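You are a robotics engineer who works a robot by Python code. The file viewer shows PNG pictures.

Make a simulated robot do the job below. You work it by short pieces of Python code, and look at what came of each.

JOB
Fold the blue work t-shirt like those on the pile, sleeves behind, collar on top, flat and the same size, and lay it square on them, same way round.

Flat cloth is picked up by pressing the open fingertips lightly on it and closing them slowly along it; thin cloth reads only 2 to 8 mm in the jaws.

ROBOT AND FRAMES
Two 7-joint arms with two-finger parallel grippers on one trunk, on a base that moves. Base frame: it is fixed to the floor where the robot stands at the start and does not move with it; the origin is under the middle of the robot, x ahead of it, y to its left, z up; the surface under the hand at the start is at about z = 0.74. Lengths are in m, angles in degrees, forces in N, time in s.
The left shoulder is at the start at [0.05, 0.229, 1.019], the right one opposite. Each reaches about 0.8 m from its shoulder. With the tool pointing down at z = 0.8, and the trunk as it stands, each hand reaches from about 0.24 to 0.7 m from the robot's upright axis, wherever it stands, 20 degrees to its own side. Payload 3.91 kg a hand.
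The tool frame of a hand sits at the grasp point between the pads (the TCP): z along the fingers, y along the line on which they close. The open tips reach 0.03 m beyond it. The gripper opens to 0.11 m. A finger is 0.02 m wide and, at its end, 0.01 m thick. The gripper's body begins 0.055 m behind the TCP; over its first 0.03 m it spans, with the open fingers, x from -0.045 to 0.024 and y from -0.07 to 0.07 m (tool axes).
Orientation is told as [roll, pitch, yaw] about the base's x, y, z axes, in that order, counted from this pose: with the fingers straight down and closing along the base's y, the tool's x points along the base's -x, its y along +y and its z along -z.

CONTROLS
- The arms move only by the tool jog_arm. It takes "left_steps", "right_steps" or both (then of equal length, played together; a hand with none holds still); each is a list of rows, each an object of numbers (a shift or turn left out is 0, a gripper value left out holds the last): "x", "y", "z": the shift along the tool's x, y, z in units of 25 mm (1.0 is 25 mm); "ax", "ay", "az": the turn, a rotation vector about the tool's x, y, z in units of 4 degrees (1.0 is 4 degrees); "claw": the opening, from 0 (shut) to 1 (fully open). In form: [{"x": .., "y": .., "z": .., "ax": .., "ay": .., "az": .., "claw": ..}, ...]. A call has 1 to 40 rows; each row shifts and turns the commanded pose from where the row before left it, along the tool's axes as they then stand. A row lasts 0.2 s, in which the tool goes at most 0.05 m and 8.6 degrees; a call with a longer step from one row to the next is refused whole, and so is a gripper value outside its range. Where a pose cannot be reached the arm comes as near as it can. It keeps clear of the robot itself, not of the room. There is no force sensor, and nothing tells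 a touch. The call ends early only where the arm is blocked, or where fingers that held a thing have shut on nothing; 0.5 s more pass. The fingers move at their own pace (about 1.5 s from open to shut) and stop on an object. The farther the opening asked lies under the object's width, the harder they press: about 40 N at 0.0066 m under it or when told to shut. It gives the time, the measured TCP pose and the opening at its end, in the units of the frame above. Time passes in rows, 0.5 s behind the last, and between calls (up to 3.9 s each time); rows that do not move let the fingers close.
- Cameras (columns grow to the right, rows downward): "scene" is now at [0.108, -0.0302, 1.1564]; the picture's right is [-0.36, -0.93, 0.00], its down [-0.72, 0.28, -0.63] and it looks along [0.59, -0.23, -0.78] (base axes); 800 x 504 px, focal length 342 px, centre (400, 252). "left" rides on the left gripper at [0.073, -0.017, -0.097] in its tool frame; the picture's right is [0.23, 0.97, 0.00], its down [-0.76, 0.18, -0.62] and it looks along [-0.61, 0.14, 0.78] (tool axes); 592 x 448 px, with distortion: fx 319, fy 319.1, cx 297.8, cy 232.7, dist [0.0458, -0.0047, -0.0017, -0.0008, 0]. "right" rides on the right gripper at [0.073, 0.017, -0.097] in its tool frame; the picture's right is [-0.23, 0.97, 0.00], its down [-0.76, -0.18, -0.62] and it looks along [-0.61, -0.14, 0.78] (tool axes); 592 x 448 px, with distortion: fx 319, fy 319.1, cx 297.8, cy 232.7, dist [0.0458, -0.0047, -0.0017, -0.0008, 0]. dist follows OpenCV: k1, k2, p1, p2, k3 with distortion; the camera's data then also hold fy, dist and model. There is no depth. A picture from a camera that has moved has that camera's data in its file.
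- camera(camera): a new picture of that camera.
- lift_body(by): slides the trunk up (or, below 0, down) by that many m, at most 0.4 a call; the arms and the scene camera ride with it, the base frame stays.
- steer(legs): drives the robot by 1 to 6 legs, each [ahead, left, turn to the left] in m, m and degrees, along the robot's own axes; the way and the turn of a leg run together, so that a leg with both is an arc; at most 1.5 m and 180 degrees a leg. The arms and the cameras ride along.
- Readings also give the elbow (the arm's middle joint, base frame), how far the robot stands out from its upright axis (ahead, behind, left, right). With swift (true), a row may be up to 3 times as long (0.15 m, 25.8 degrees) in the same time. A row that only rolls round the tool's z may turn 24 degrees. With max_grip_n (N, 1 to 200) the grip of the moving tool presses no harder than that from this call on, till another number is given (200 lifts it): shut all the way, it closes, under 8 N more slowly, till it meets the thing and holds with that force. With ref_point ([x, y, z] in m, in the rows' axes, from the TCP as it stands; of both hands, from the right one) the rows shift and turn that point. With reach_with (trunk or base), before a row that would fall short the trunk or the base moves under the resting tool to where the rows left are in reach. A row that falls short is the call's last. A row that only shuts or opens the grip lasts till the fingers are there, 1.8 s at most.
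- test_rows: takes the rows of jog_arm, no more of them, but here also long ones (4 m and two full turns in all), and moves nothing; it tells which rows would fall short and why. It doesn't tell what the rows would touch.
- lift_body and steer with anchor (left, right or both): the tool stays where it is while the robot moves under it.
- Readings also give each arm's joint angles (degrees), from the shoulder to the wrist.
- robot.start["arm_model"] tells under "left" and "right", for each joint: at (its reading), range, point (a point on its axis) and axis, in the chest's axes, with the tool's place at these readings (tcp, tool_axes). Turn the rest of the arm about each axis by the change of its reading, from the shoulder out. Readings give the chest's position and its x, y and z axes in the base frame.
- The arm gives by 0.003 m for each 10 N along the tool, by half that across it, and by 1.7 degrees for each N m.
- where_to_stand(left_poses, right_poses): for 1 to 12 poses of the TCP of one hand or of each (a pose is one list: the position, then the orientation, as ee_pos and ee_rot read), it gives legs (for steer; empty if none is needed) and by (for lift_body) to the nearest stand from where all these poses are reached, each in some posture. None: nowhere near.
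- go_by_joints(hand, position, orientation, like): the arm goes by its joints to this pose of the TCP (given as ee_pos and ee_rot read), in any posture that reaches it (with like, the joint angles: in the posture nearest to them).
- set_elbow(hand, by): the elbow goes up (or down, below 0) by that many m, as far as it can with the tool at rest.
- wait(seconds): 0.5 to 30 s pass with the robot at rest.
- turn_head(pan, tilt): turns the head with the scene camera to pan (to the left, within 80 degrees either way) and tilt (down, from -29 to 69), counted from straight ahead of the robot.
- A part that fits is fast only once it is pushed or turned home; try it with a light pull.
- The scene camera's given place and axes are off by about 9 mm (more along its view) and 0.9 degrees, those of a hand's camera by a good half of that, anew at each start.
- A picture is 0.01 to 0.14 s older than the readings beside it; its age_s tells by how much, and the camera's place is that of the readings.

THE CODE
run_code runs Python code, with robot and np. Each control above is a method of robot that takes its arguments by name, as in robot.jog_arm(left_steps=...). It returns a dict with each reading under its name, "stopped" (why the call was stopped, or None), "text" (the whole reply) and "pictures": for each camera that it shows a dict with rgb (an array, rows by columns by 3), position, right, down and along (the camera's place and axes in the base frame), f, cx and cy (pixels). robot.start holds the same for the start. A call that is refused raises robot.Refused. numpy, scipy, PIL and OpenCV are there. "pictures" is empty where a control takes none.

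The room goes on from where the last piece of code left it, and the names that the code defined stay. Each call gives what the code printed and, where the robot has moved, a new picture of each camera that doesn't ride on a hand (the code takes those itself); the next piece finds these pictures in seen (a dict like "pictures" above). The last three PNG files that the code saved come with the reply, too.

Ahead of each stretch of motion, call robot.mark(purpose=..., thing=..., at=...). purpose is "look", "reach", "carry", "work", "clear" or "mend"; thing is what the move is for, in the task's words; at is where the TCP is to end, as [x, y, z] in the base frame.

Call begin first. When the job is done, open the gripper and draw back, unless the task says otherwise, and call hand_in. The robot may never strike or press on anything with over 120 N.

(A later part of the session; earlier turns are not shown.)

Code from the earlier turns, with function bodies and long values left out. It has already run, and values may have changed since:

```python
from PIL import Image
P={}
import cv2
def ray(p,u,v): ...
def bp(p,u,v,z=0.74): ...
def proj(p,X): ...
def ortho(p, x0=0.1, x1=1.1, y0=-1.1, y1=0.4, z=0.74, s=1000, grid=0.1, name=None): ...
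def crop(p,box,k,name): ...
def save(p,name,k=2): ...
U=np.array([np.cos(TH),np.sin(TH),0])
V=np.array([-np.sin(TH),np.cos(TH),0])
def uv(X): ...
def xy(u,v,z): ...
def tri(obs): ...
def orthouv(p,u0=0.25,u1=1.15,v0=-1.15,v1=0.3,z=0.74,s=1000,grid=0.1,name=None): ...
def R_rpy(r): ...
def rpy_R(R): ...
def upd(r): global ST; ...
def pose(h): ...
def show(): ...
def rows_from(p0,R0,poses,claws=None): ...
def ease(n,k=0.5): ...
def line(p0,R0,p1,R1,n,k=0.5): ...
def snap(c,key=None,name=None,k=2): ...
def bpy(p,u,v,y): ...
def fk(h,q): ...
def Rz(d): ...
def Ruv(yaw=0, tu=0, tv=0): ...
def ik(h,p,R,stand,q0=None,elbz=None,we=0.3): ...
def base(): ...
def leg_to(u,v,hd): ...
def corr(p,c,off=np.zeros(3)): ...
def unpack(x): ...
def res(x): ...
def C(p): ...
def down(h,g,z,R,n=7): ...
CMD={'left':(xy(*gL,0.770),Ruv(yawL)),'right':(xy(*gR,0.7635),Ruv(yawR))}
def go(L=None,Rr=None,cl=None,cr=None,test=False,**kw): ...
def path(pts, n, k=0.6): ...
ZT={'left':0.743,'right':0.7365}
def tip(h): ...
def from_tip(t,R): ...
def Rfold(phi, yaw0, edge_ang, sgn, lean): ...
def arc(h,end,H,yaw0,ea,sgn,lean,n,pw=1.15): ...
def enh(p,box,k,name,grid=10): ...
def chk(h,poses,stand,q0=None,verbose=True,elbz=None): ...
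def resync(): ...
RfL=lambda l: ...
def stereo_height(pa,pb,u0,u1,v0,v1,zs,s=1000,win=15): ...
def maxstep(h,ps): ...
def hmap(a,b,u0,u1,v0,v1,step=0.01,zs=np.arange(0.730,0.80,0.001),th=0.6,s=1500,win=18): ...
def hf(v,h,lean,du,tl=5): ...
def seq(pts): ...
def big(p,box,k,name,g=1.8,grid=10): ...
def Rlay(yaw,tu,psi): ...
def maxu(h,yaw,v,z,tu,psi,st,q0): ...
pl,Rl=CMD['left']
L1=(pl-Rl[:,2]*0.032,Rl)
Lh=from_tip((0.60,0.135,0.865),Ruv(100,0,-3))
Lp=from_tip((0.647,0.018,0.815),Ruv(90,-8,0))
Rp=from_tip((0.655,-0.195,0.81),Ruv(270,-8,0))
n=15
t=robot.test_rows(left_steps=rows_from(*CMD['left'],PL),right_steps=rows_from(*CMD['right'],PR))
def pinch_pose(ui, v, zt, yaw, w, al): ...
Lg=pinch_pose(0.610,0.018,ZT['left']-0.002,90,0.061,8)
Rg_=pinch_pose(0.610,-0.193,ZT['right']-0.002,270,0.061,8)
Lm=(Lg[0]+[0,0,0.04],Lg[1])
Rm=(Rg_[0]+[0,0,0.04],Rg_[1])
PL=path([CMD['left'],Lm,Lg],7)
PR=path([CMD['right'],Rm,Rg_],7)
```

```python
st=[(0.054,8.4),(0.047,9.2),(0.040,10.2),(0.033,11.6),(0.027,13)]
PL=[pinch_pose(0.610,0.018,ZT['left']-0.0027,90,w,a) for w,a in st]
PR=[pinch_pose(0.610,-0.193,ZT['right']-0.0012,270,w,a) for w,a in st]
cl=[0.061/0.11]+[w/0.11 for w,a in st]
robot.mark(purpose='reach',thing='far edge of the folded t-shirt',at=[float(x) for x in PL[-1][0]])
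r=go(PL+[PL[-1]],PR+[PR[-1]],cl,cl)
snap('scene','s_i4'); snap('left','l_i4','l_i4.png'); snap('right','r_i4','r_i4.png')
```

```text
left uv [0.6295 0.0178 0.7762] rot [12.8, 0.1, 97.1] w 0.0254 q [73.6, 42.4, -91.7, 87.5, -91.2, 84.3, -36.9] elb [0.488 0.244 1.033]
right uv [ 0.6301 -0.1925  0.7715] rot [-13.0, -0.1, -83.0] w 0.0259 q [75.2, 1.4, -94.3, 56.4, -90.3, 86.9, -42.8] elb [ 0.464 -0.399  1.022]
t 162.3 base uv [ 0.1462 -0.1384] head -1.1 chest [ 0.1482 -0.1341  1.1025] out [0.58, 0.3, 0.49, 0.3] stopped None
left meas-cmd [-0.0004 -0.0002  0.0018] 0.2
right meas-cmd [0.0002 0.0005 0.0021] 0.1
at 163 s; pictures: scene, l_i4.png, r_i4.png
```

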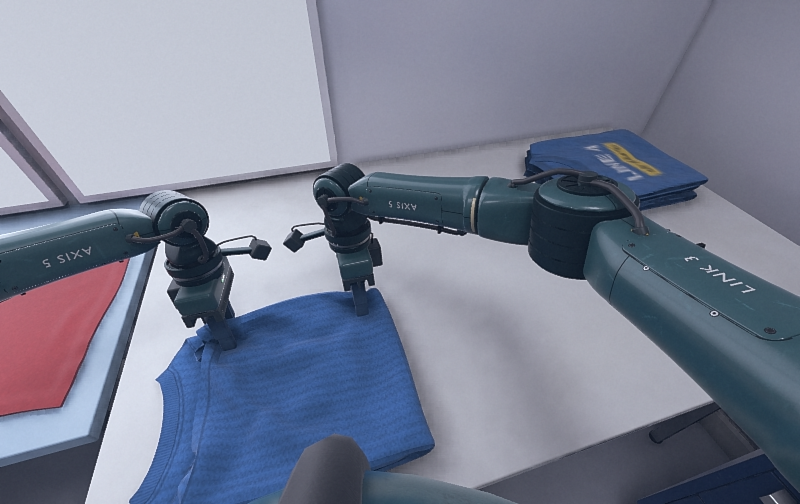

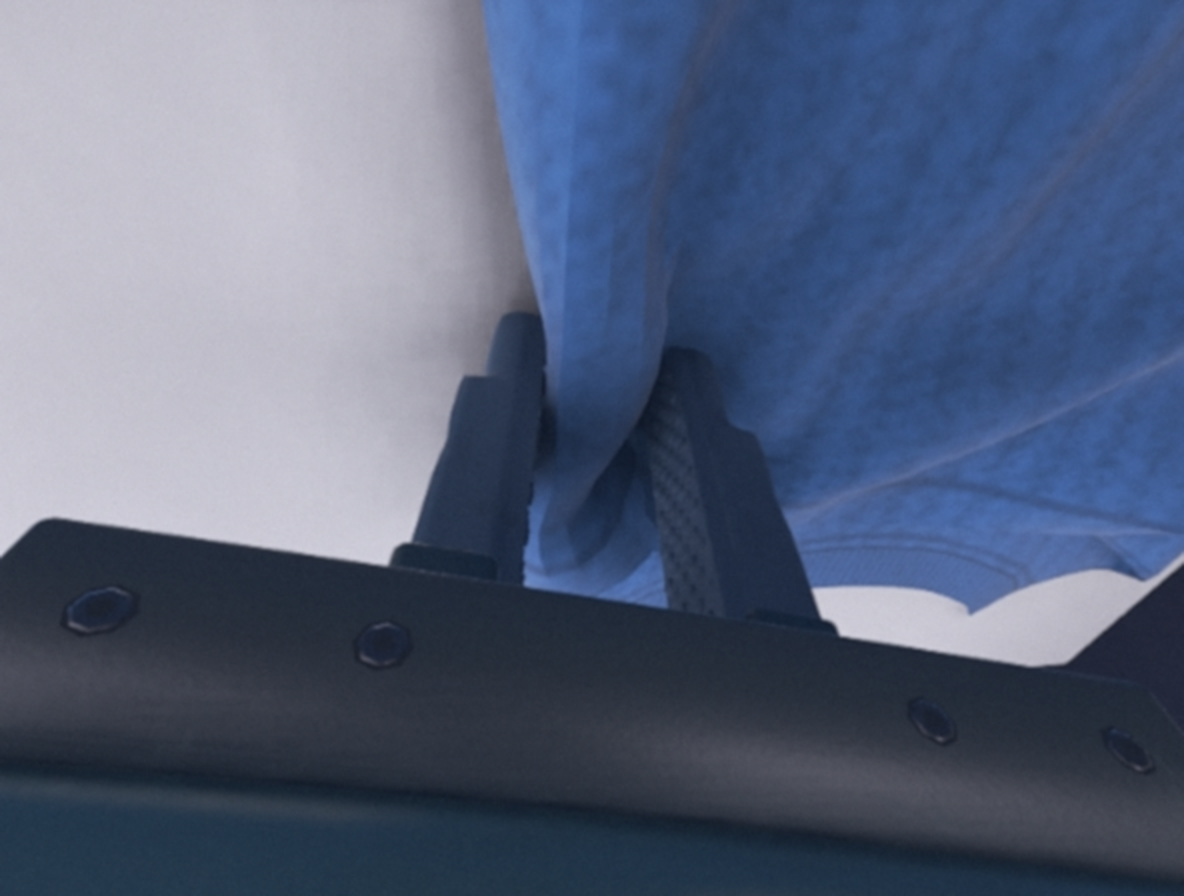

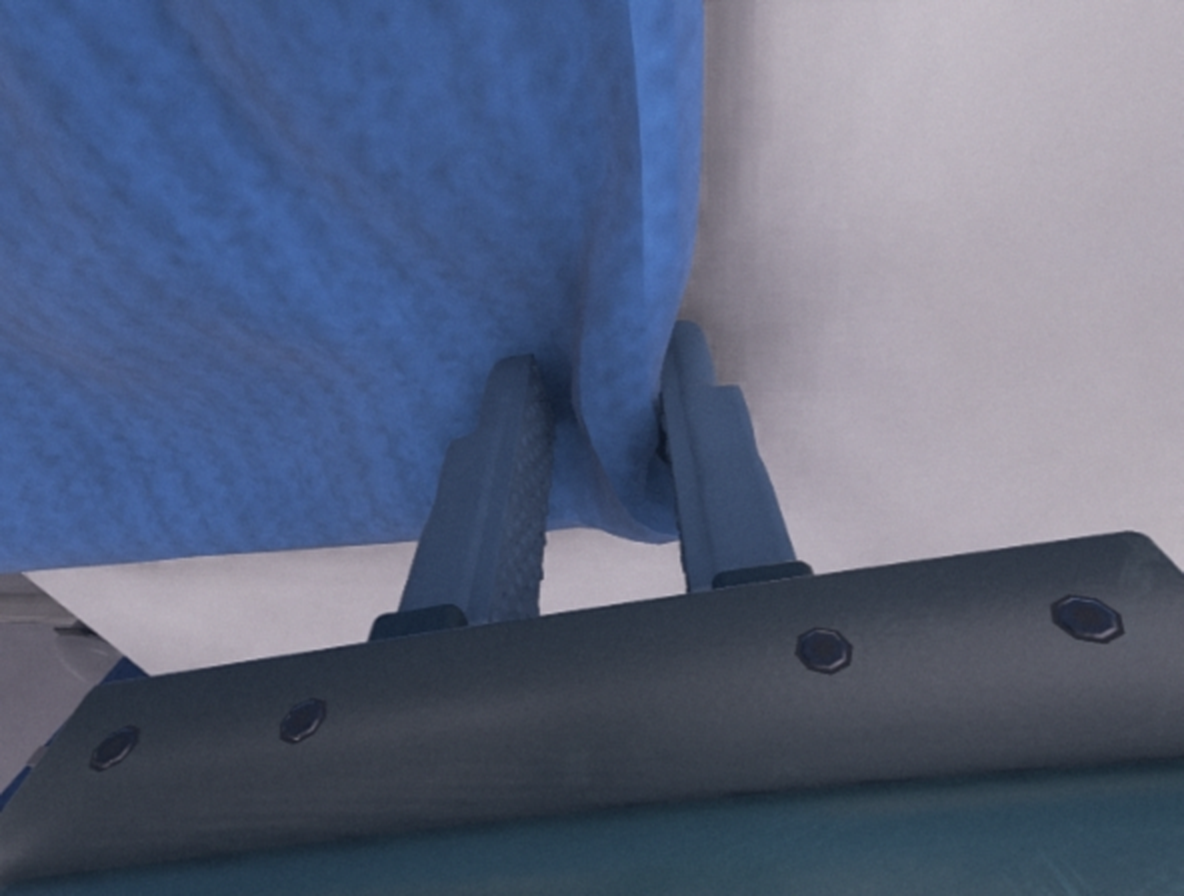

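```python
st=[(0.020,14.5),(0.014,16),(0.009,17)]
PL=[pinch_pose(0.610,0.018,ZT['left']-0.0018,90,w,a) for w,a in st]
PR=[pinch_pose(0.610,-0.193,ZT['right']-0.0003,270,w,a) for w,a in st]
cl=[0.026/0.11,0.020/0.11,0.013/0.11,0.0]
r=go(PL+[PL[-1]],PR+[PR[-1]],cl,cl)
snap('scene','s_i5'); snap('left','l_i5','l_i5.png'); snap('right','r_i5','r_i5.png')
```

```text
left uv [0.6234 0.0174 0.7779] rot [16.9, 0.2, 97.2] w 0.0078 q [73.3, 41.5, -91.3, 85.3, -87.9, 86.9, -38.3] elb [0.49  0.241 1.032]
right uv [ 0.6232 -0.1925  0.7728] rot [-17.0, 0.4, -82.9] w 0.0081 q [74.7, 0.4, -93.6, 53.5, -87.8, 89.8, -45.0] elb [ 0.465 -0.393  1.019]
t 168.3 base uv [ 0.1463 -0.1384] head -1.1 chest [ 0.1478 -0.1341  1.1026] out [0.59, 0.3, 0.48, 0.3] stopped None
left meas-cmd [ 0.0003 -0.0006  0.0044] 0.3
right meas-cmd [0.0001 0.0005 0.0043] 0.4
at 170 s; pictures: scene, l_i5.png, r_i5.png
```

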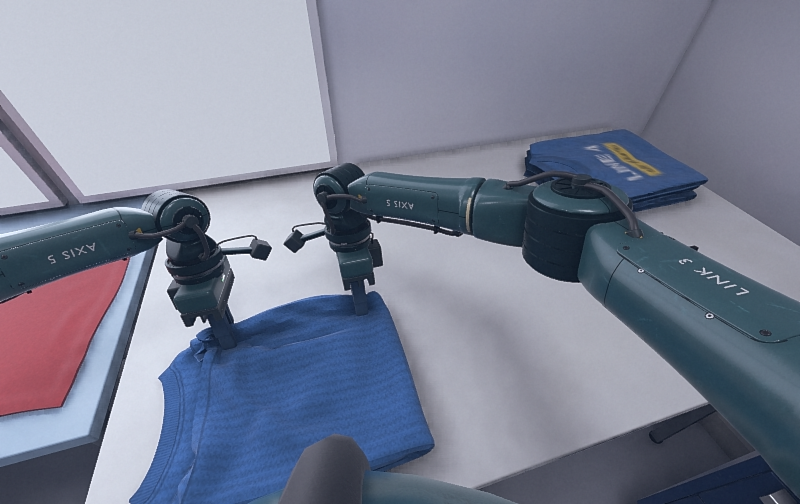

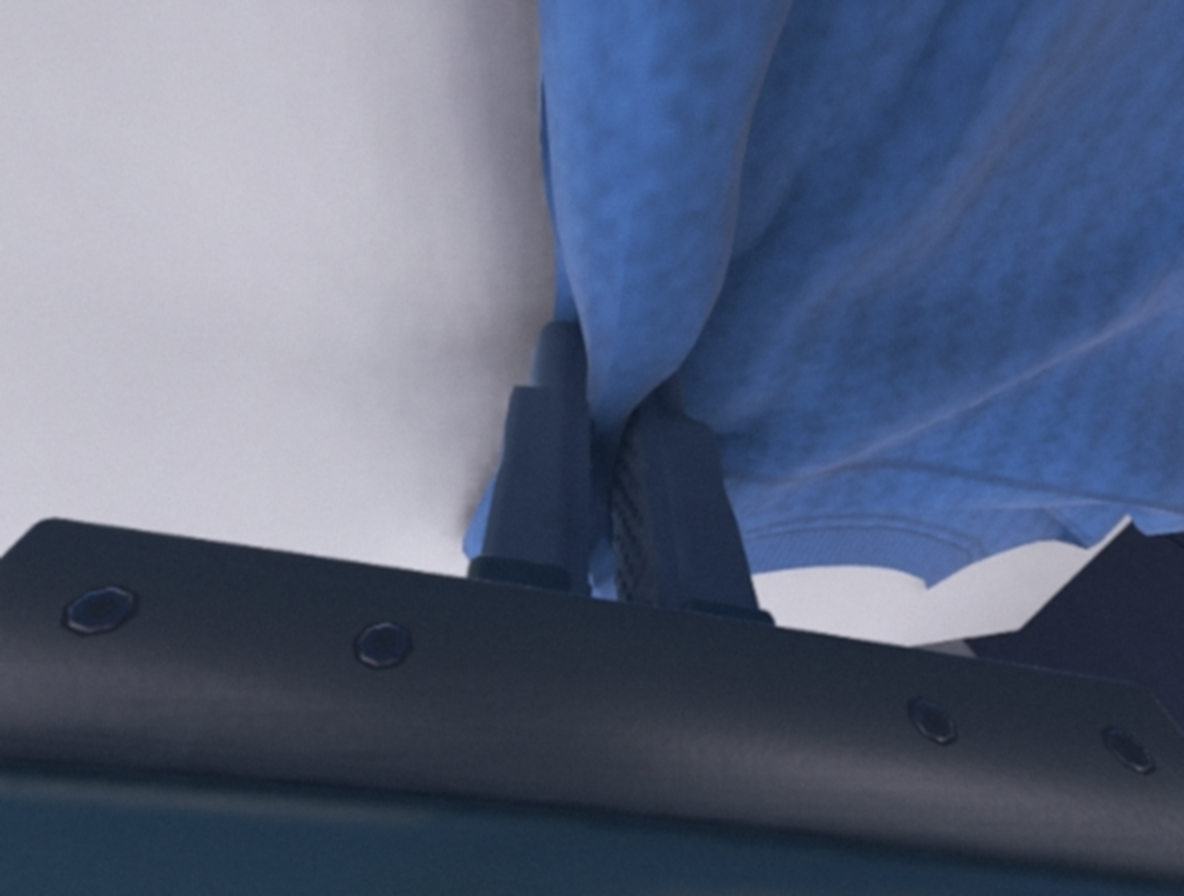

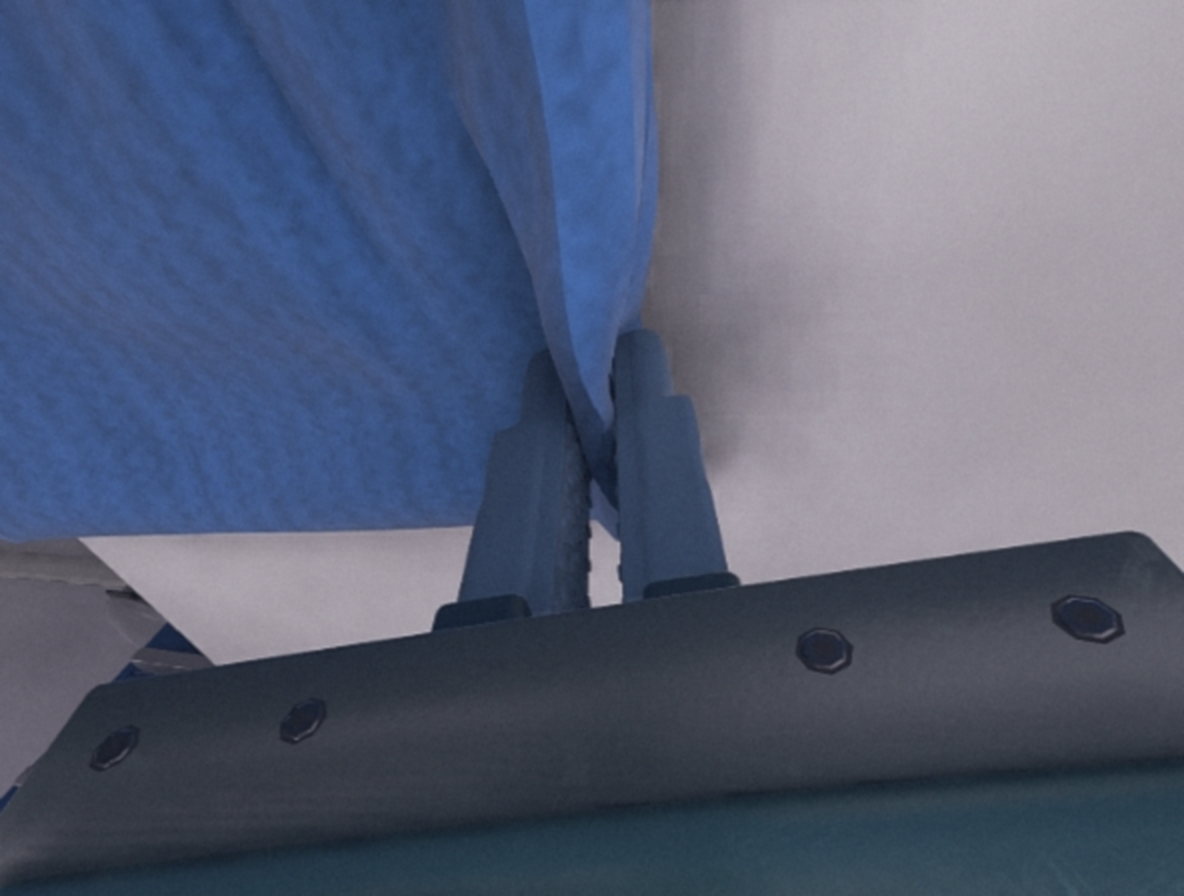

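```python
def hp(u,z,tu,vl=0.018,vr=-0.193,psl=0,psr=0): return from_tip((u,vl,z+0.003),Rlay(90,tu,psl)),from_tip((u,vr,z-0.003),Rlay(270,tu,psr))
a=hp(0.611,0.775,-15); b=hp(0.60,0.81,-8)
PL=path([CMD['left'],a[0],b[0]],6); PR=path([CMD['right'],a[1],b[1]],6)
robot.mark(purpose='carry',thing='folded t-shirt, lifted by its far edge',at=[float(x) for x in PL[-1][0]])
r=go(PL,PR)
snap('scene','s_j0','s_j0.png'); snap('left','l_j0','l_j0.png'); snap('right','r_j0','r_j0.png')
```

```text
left uv [0.6042 0.0178 0.8427] rot [8.3, 0.2, 96.8] w 0.0073 q [80.0, 48.8, -90.1, 102.5, -90.7, 87.8, -28.4] elb [0.476 0.273 1.065]
right uv [ 0.604  -0.1927  0.837 ] rot [-8.0, -0.2, -82.9] w 0.0073 q [81.4, 9.2, -92.2, 76.8, -90.7, 88.8, -30.4] elb [ 0.463 -0.441  1.056]
t 171.5 base uv [ 0.1463 -0.1384] head -1.1 chest [ 0.1489 -0.1339  1.1033] out [0.54, 0.3, 0.51, 0.32] stopped None
left meas-cmd [-0.     -0.0002 -0.    ] 0.4
right meas-cmd [-0.0002  0.0003  0.0003] 0.2
at 173 s; pictures: scene, s_j0.png, l_j0.png, r_j0.png
```

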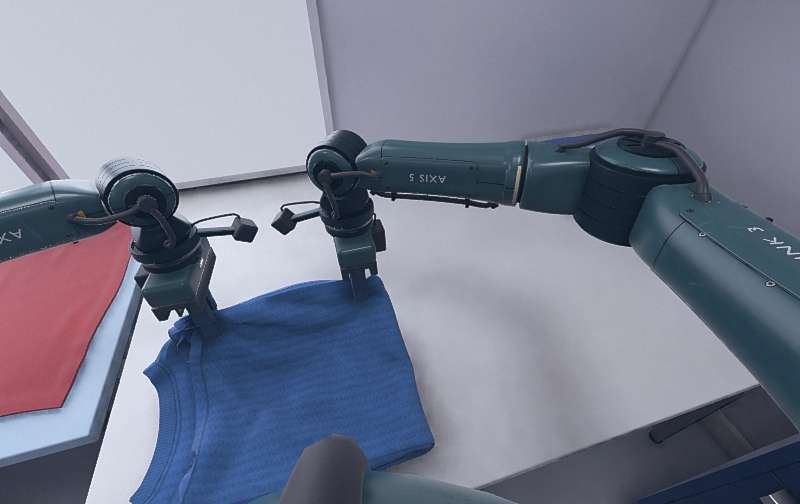

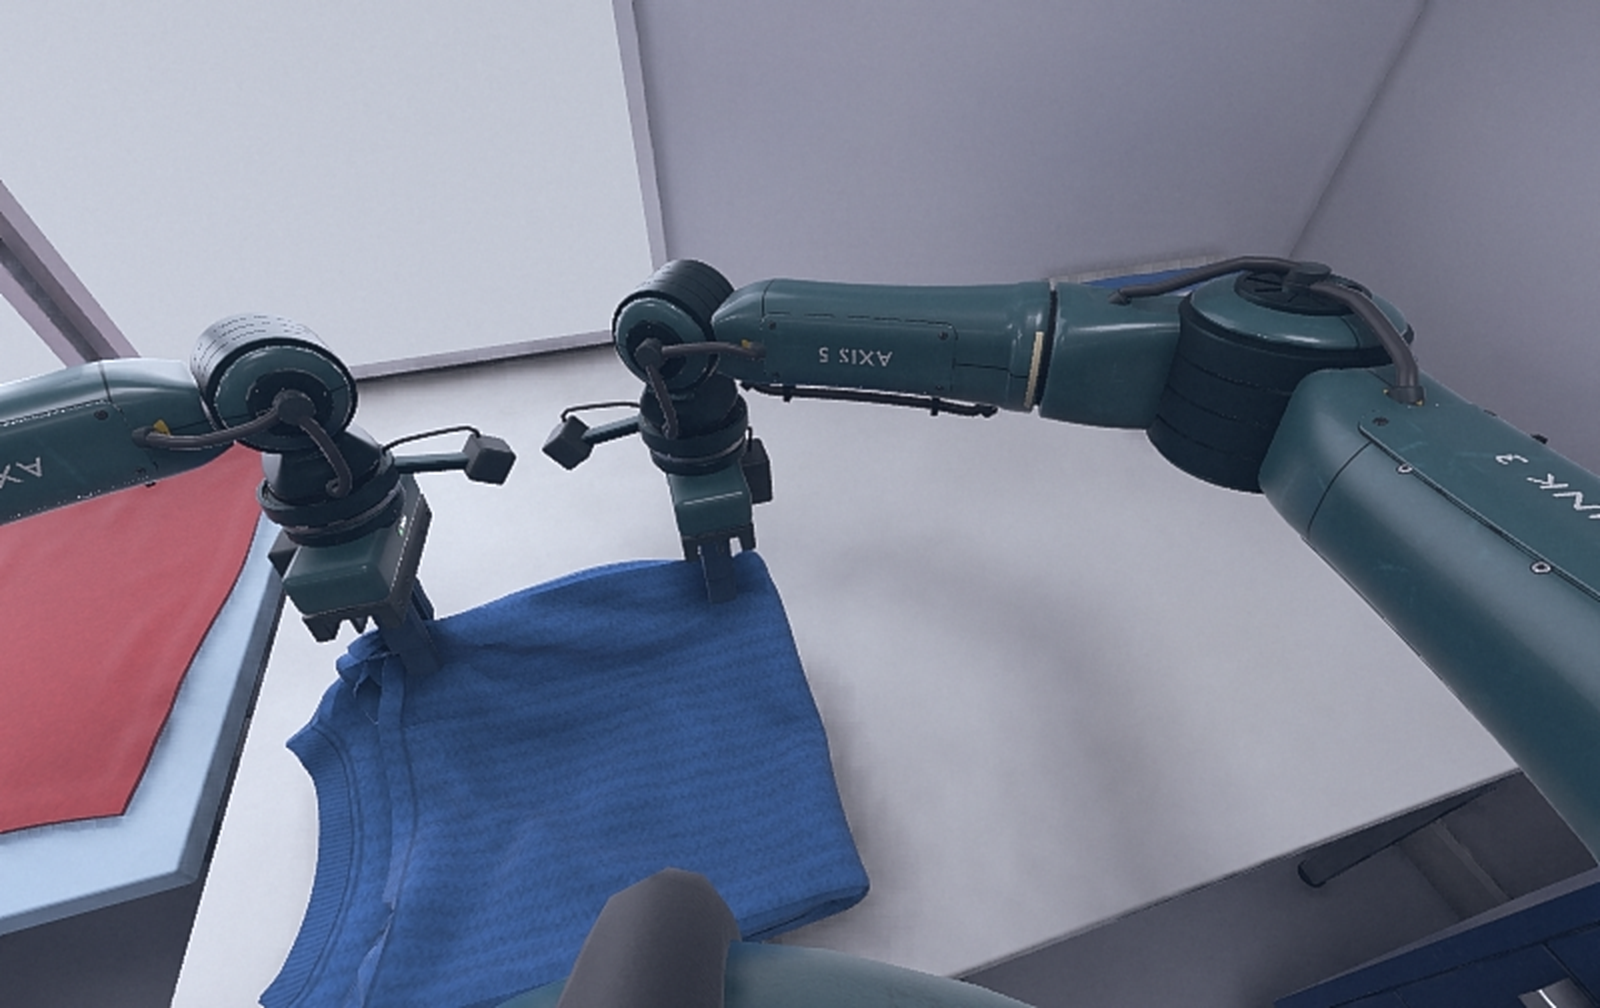

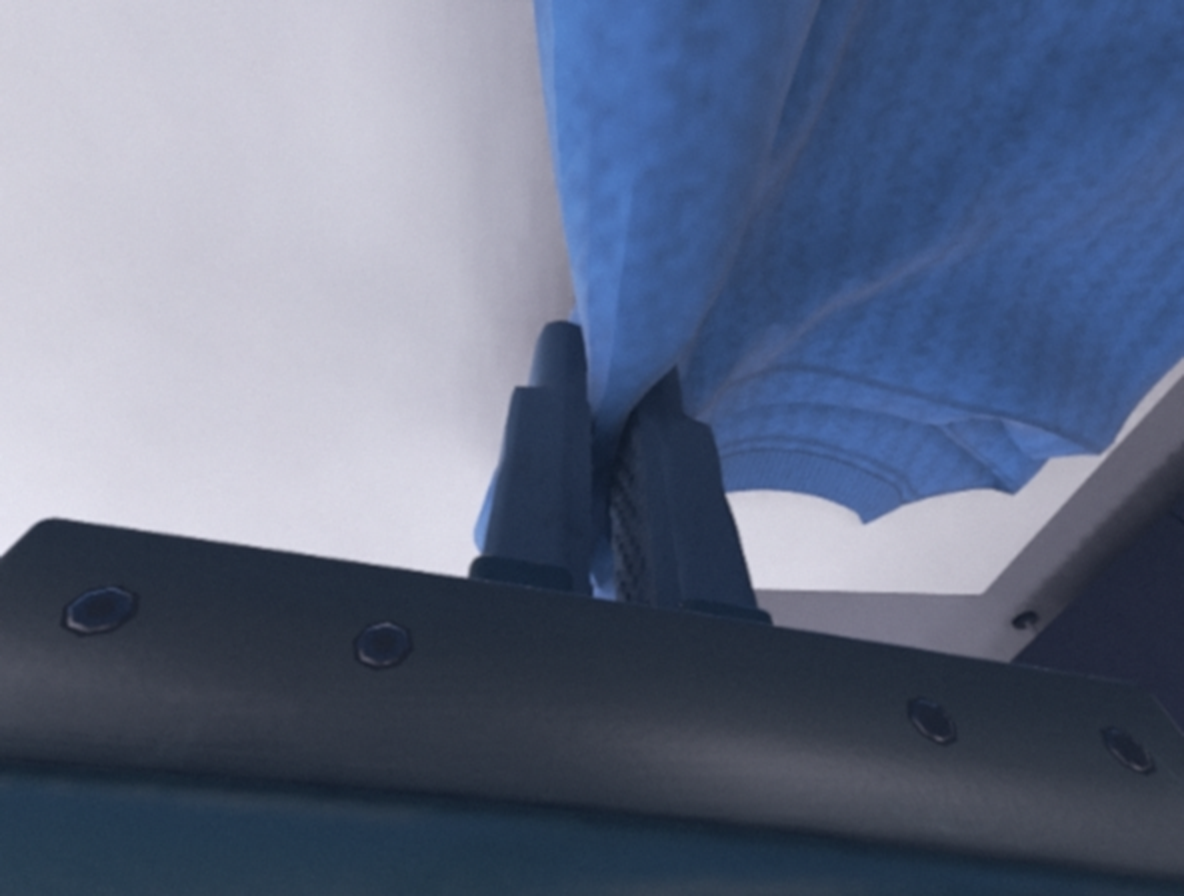

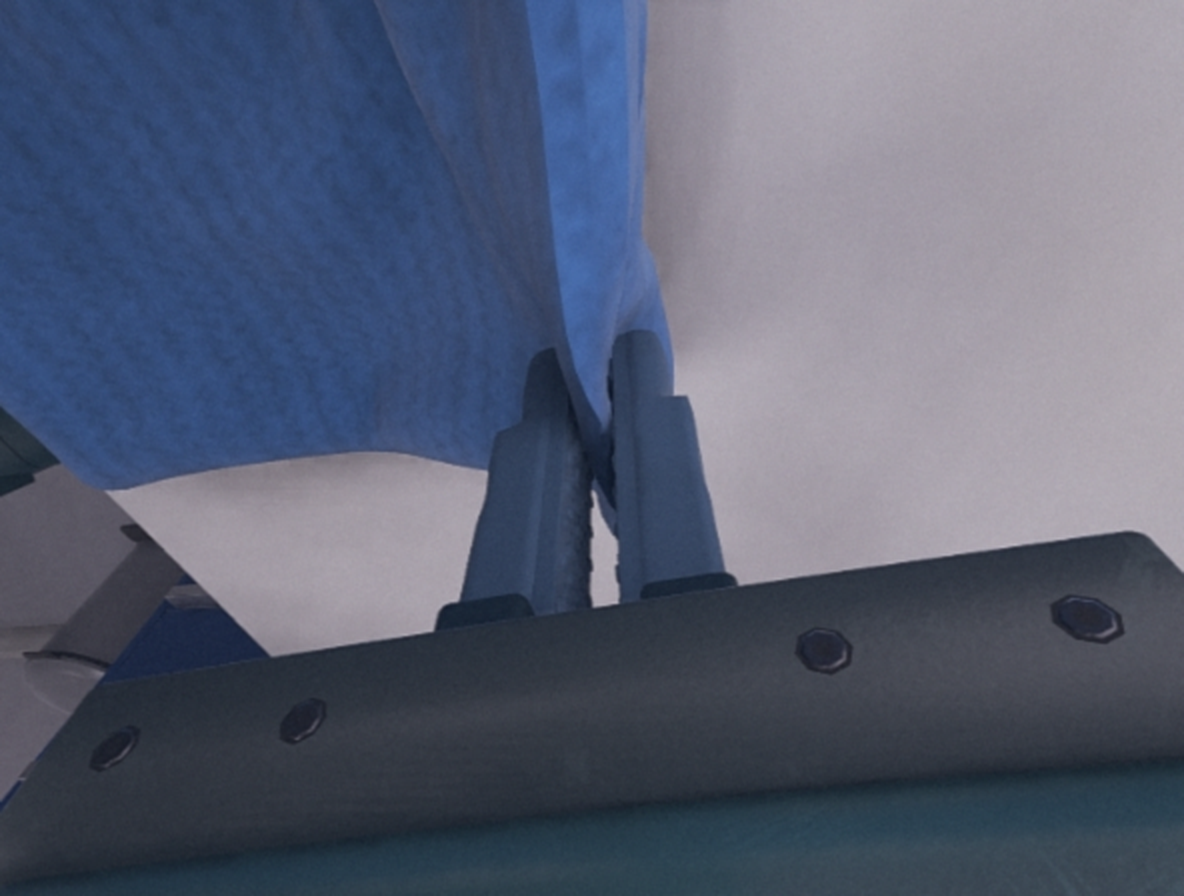

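```python
ws=[hp(0.578,0.89,3),hp(0.565,0.98,18),hp(0.585,1.065,38)]
n=13
PL=path([CMD['left']]+[w[0] for w in ws],n); PR=path([CMD['right']]+[w[1] for w in ws],n)
print(maxstep('left',PL),maxstep('right',PR))
t=robot.test_rows(left_steps=rows_from(*CMD['left'],PL),right_steps=rows_from(*CMD['right'],PR)); print(t['text'])
if 'every row is in reach' in t['text']:
    robot.mark(purpose='carry',thing='folded t-shirt, lifted by its far edge',at=[float(x) for x in PL[-1][0]])
    r=go(PL,PR)
    snap('scene','s_j1','s_j1.png'); snap('left','l_j1','l_j1.png'); snap('right','r_j1','r_j1.png')
```

```text
(np.float64(0.0272), np.float64(5.5)) (np.float64(0.0272), np.float64(5.5))
every row is in reach
left uv [0.5666 0.0186 1.0916] rot [-37.9, 0.1, 96.9] w 0.007 q [106.7, 57.1, -73.8, 135.5, -100.2, 101.6, -7.5] elb [0.44  0.308 1.161]
right uv [ 0.5673 -0.1932  1.0857] rot [37.9, -0.2, -83.2] w 0.0073 q [108.1, 19.2, -81.1, 115.4, -106.1, 95.0, -3.0] elb [ 0.434 -0.491  1.199]
t 175.8 base uv [ 0.1463 -0.1383] head -1.1 chest [ 0.1491 -0.1339  1.1028] out [0.46, 0.3, 0.54, 0.37] stopped None
left meas-cmd [ 0.0001  0.0006 -0.    ] 0.2
right meas-cmd [ 0.0008 -0.0002  0.0001] 0.3
at 177 s; pictures: scene, s_j1.png, l_j1.png, r_j1.png
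```

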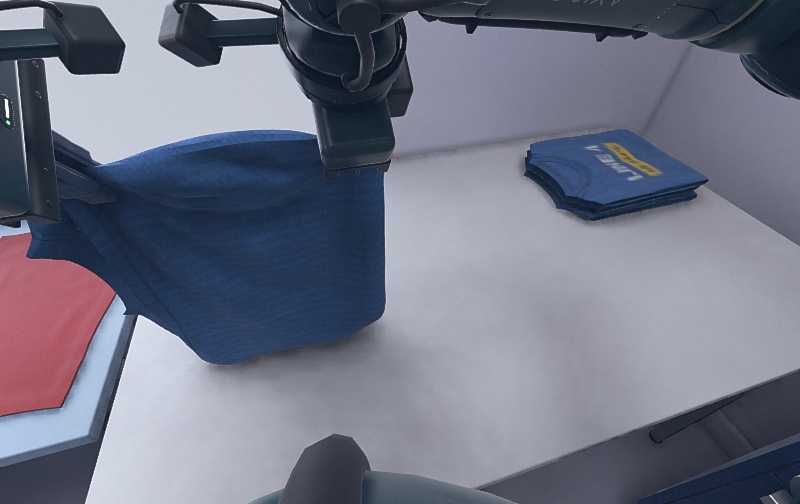

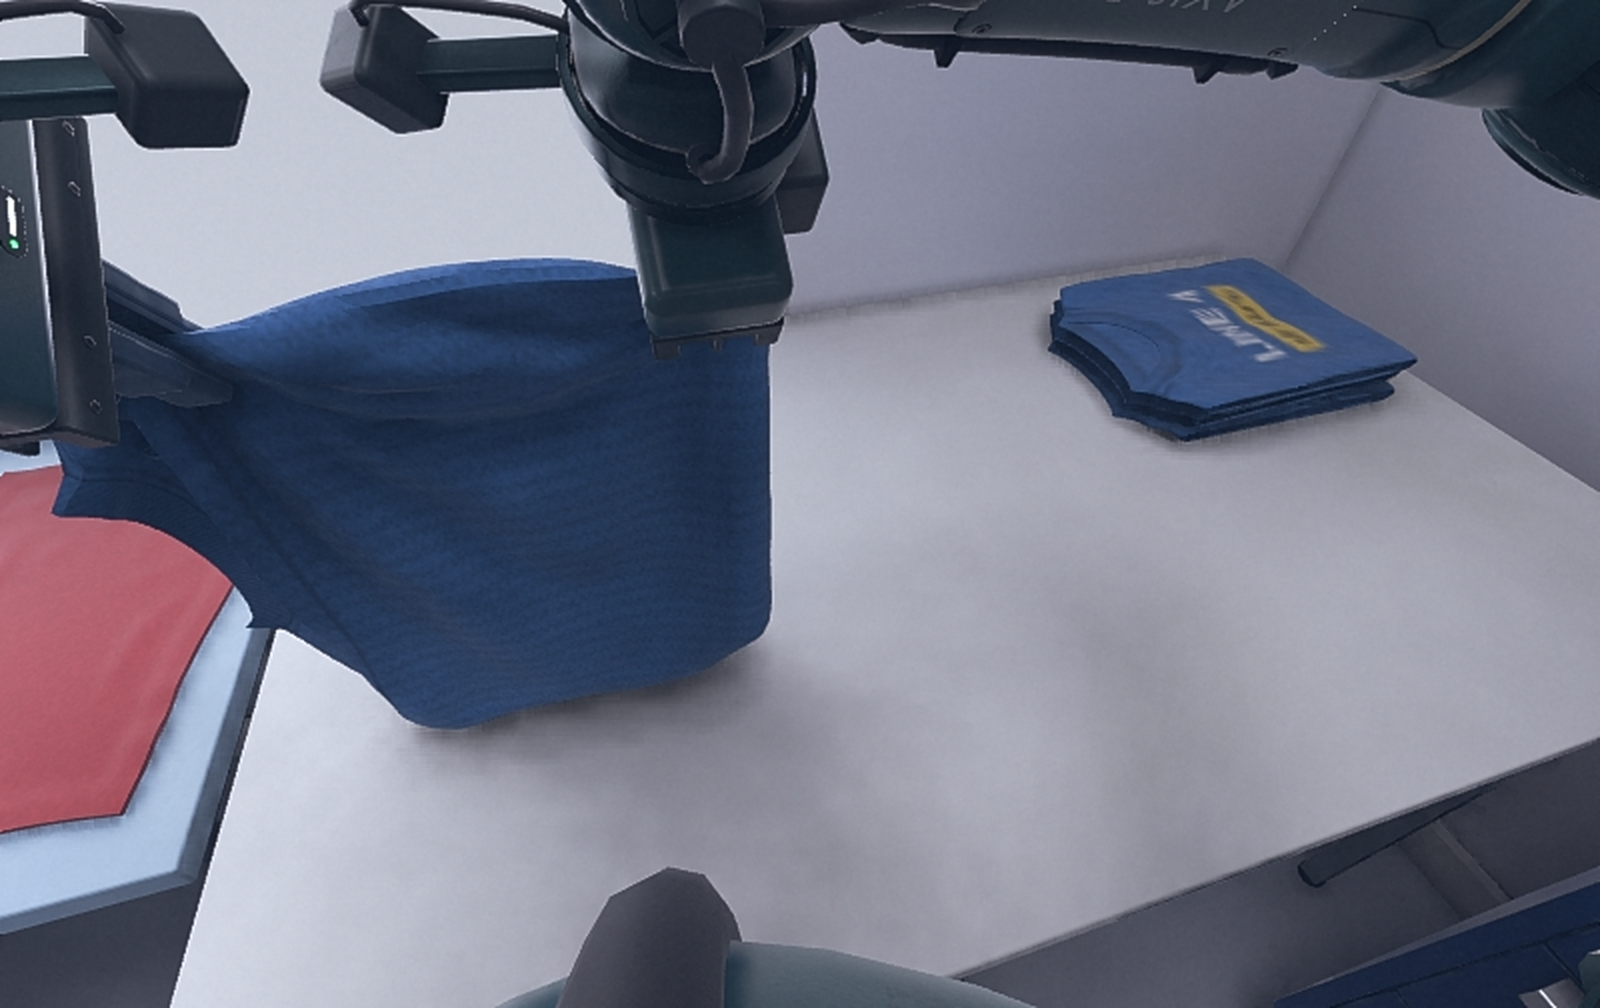

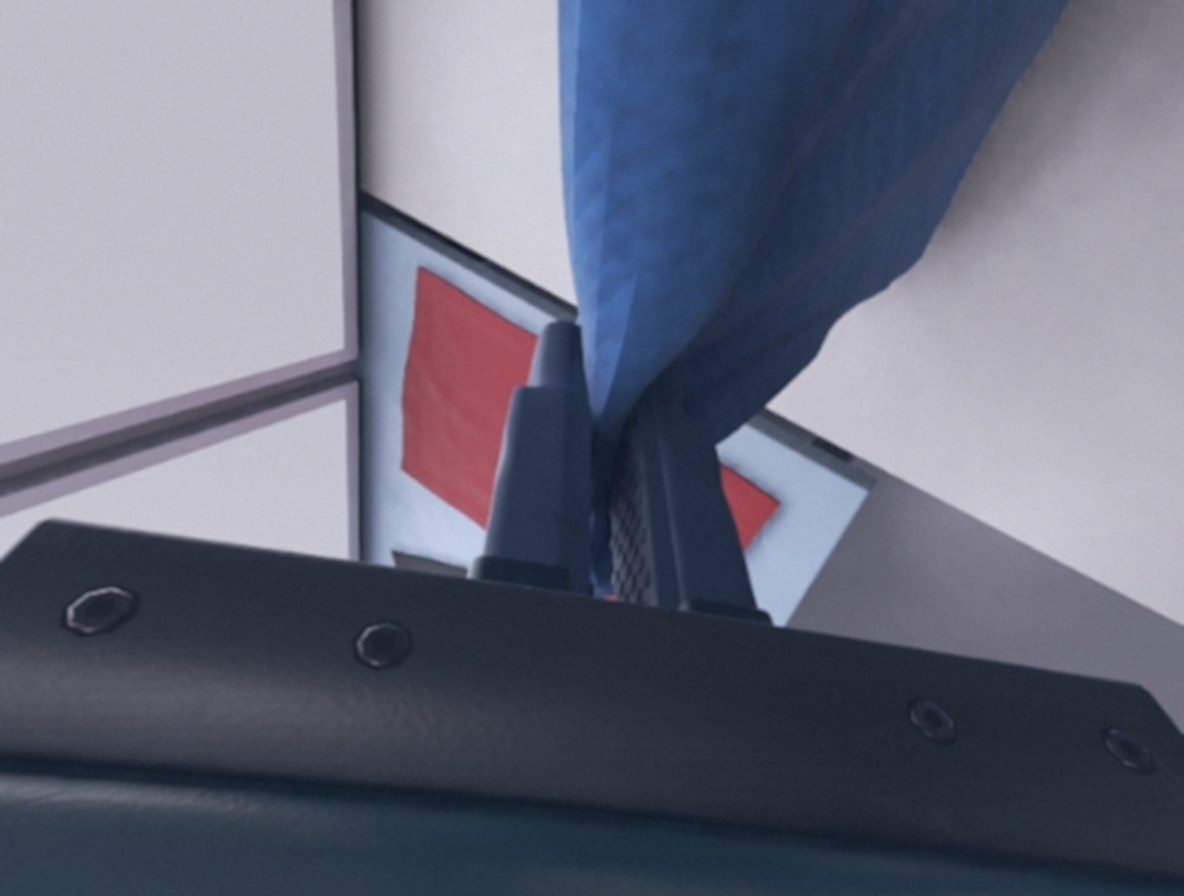

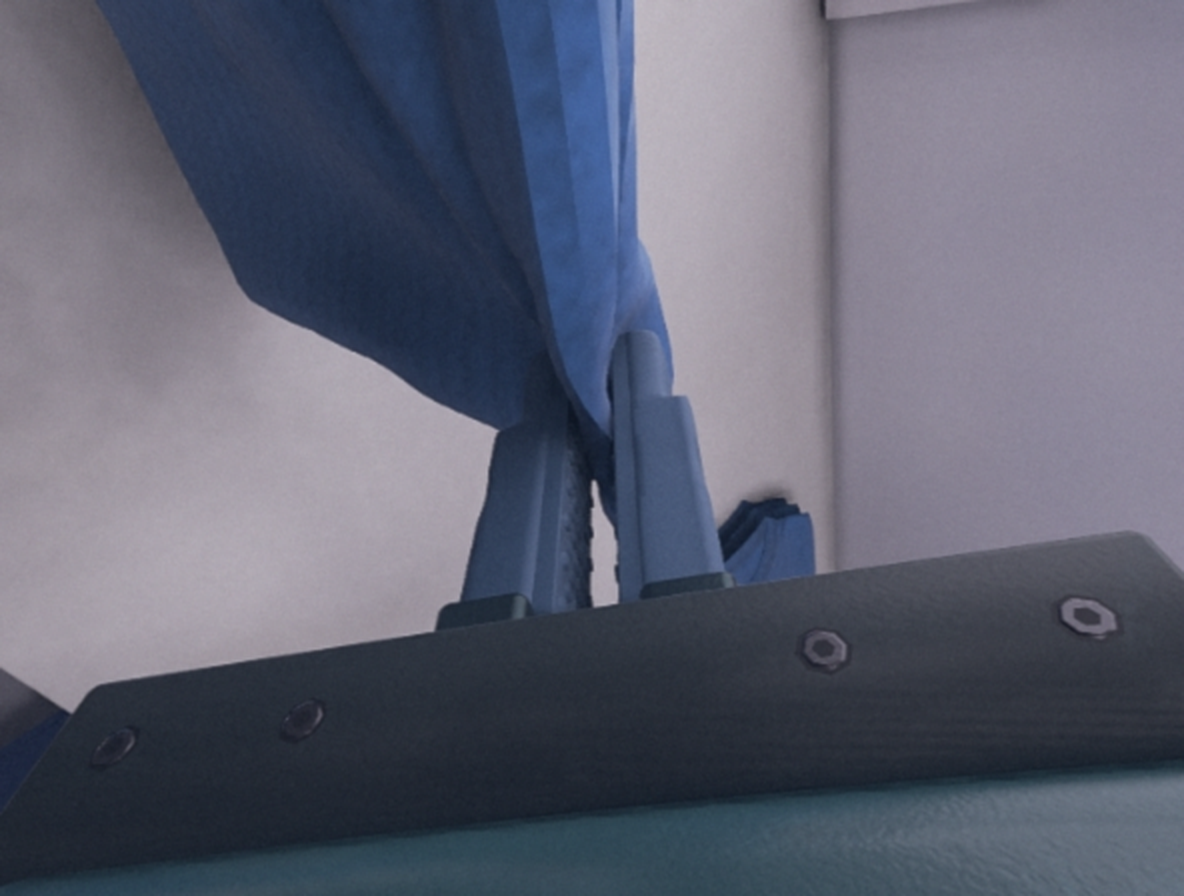

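```python
def bpu(p,x,y,u):
    d=ray(p,x,y); o=np.array(p['position']); t=(u-o@U)/(d@U); return uv(o+d*t)
S=C(P['s_j1'])
for n,px in [('bottom left',(222,364)),('bottom mid',(300,346)),('bottom mid2',(345,338)),('F bottom',(383,315)),('F top',(385,175)),('neck up',(27,256)),('neck low',(124,313)),('hem low',(185,340))]:
    print(n,[bpu(S,*px,u).round(3) for u in(0.56,0.59,0.62)])
X,e=tri([(S,383,315),(C(P['r_j1']),122,147)]); print(uv(X).round(3),e)
big(P['s_j1'],(0,110,400,380),4,'c1.png',g=2.2)
def orthovz(p,u,v0,v1,z0,z1,s=1600,name=None):
    zs=z1-np.arange(int((z1-z0)*s))/s; vs=v1-np.arange(int((v1-v0)*s))/s
    Zg,B=np.meshgrid(zs,vs,indexing='ij'); W=u*U+B[...,None]*V+Zg[...,None]*np.array([0,0,1.0])
    m=proj(p,W).astype(np.float32); im=cv2.remap(p['rgb'],m[...,0],m[...,1],cv2.INTER_CUBIC); im=np.clip(im*1.6,0,255).astype(np.uint8); ov=im.copy()
    for x in np.arange(np.ceil(z0/0.05)*0.05,z1,0.05):
        r=int((z1-x)*s); cv2.line(ov,(0,r),(im.shape[1],r),(255,255,0),1); cv2.putText(ov,f'{x:.2f}',(2,r-2),0,0.45,(255,0,0),1)
    for y in np.arange(np.ceil(v0/0.05)*0.05,v1,0.05):
        c=int((v1-y)*s); cv2.line(ov,(c,0),(c,im.shape[0]),(255,255,0),1); cv2.putText(ov,f'{y:.2f}',(c+2,12),0,0.45,(255,0,0),1)
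    im=cv2.addWeighted(im,0.5,ov,0.5,0)
    if name: Image.fromarray(im).save(name)
orthovz(S,0.59,-0.32,0.18,0.72,1.15,name='o1.png')
```

```text
bottom left [array([0.56 , 0.017, 0.775]), array([0.59 , 0.035, 0.727]), array([0.62 , 0.054, 0.679])]
bottom mid [array([ 0.56 , -0.092,  0.773]), array([ 0.59 , -0.085,  0.725]), array([ 0.62 , -0.077,  0.676])]
bottom mid2 [array([ 0.56 , -0.158,  0.765]), array([ 0.59 , -0.158,  0.716]), array([ 0.62 , -0.158,  0.667])]
F bottom [array([ 0.56 , -0.22 ,  0.803]), array([ 0.59 , -0.226,  0.758]), array([ 0.62 , -0.232,  0.712])]
F top [array([ 0.56 , -0.229,  1.046]), array([ 0.59 , -0.236,  1.026]), array([ 0.62 , -0.244,  1.006])]
neck up [array([0.56 , 0.093, 1.019]), array([0.59 , 0.119, 0.996]), array([0.62 , 0.146, 0.973])]
neck low [array([0.56 , 0.067, 0.922]), array([0.59 , 0.09 , 0.889]), array([0.62 , 0.114, 0.856])]
hem low [array([0.56 , 0.035, 0.85 ]), array([0.59 , 0.055, 0.81 ]), array([0.62 , 0.076, 0.769])]
[ 0.546 -0.212  0.822] [array([-3.6,  2.1]), array([4.7, 5.1])]
at 177 s; pictures: c1.png, o1.png
```

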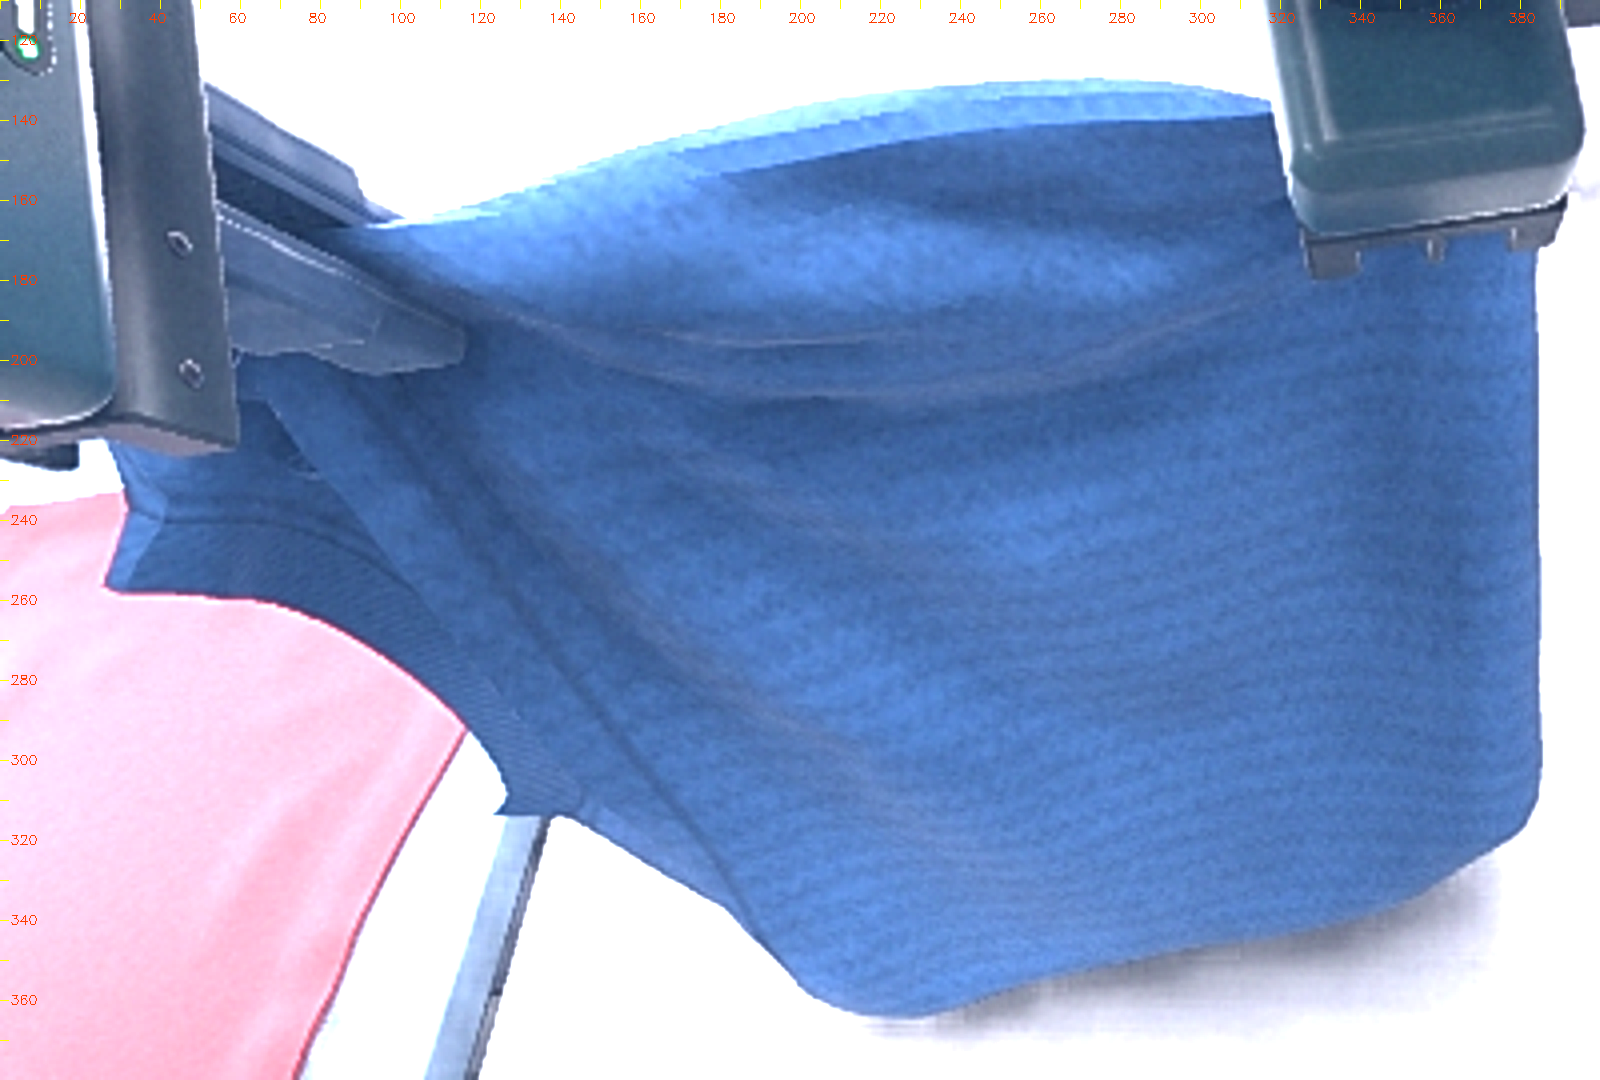

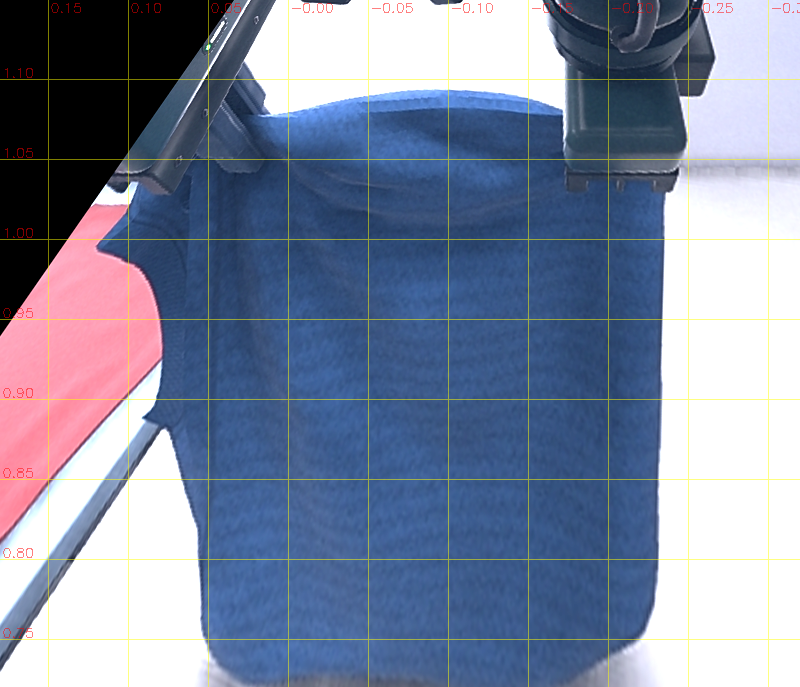

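```python
Lc=C(P['l_j1']);Rc=C(P['r_j1'])
print(uv(Lc['position']).round(3),uv(Rc['position']).round(3),uv(S['position']).round(3))
for nm,p,pxs in [('L',Lc,[(532,1),(495,65),(475,100),(460,130),(445,144),(417,162),(408,180),(380,205)]),('R',Rc,[(48,1),(80,65),(110,122),(122,147),(150,162),(190,181),(245,213)]),('S',S,[(205,359),(222,364),(260,353),(300,346),(345,338),(383,315)])]:
    for px in pxs: print(nm,px,[uv(bp(p,*px,z))[:2].round(3).tolist() for z in(0.77,0.80,0.83,0.86)])
```

```text
[ 0.521 -0.05   1.177] [ 0.52  -0.119  1.172] [ 0.273 -0.161  1.236]
L (532, 1) [[0.577, -0.077], [0.572, -0.075], [0.568, -0.073], [0.564, -0.071]]
L (495, 65) [[0.577, -0.027], [0.573, -0.028], [0.569, -0.03], [0.565, -0.032]]
L (475, 100) [[0.577, 0.007], [0.573, 0.002], [0.569, -0.002], [0.565, -0.006]]
L (460, 130) [[0.575, 0.038], [0.571, 0.032], [0.567, 0.025], [0.563, 0.019]]
L (445, 144) [[0.582, 0.058], [0.578, 0.05], [0.573, 0.042], [0.569, 0.034]]
L (417, 162) [[0.601, 0.09], [0.595, 0.08], [0.59, 0.07], [0.584, 0.059]]
L (408, 180) [[0.601, 0.116], [0.595, 0.104], [0.589, 0.091], [0.583, 0.079]]
L (380, 205) [[0.62, 0.167], [0.613, 0.151], [0.606, 0.135], [0.598, 0.119]]
R (48, 1) [[0.561, -0.092], [0.558, -0.094], [0.555, -0.096], [0.552, -0.098]]
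R (80, 65) [[0.556, -0.14], [0.553, -0.138], [0.551, -0.137], [0.548, -0.135]]
R (110, 122) [[0.551, -0.192], [0.549, -0.187], [0.547, -0.181], [0.544, -0.176]]
R (122, 147) [[0.548, -0.219], [0.546, -0.211], [0.544, -0.204], [0.542, -0.196]]
R (150, 162) [[0.565, -0.245], [0.562, -0.236], [0.559, -0.227], [0.555, -0.217]]
R (190, 181) [[0.596, -0.288], [0.591, -0.275], [0.585, -0.263], [0.579, -0.25]]
R (245, 213) [[0.647, -0.372], [0.638, -0.353], [0.628, -0.334], [0.619, -0.315]]
S (205, 359) [[0.578, 0.043], [0.559, 0.03], [0.539, 0.017], [0.519, 0.003]]
S (222, 364) [[0.563, 0.019], [0.545, 0.007], [0.526, -0.005], [0.507, -0.016]]
S (260, 353) [[0.566, -0.034], [0.548, -0.042], [0.529, -0.05], [0.51, -0.058]]
S (300, 346) [[0.562, -0.091], [0.543, -0.096], [0.525, -0.1], [0.506, -0.105]]
S (345, 338) [[0.557, -0.159], [0.539, -0.159], [0.52, -0.159], [0.502, -0.159]]
S (383, 315) [[0.582, -0.224], [0.562, -0.22], [0.542, -0.216], [0.522, -0.212]]
at 177 s; pictures: none, as the robot has not moved
```

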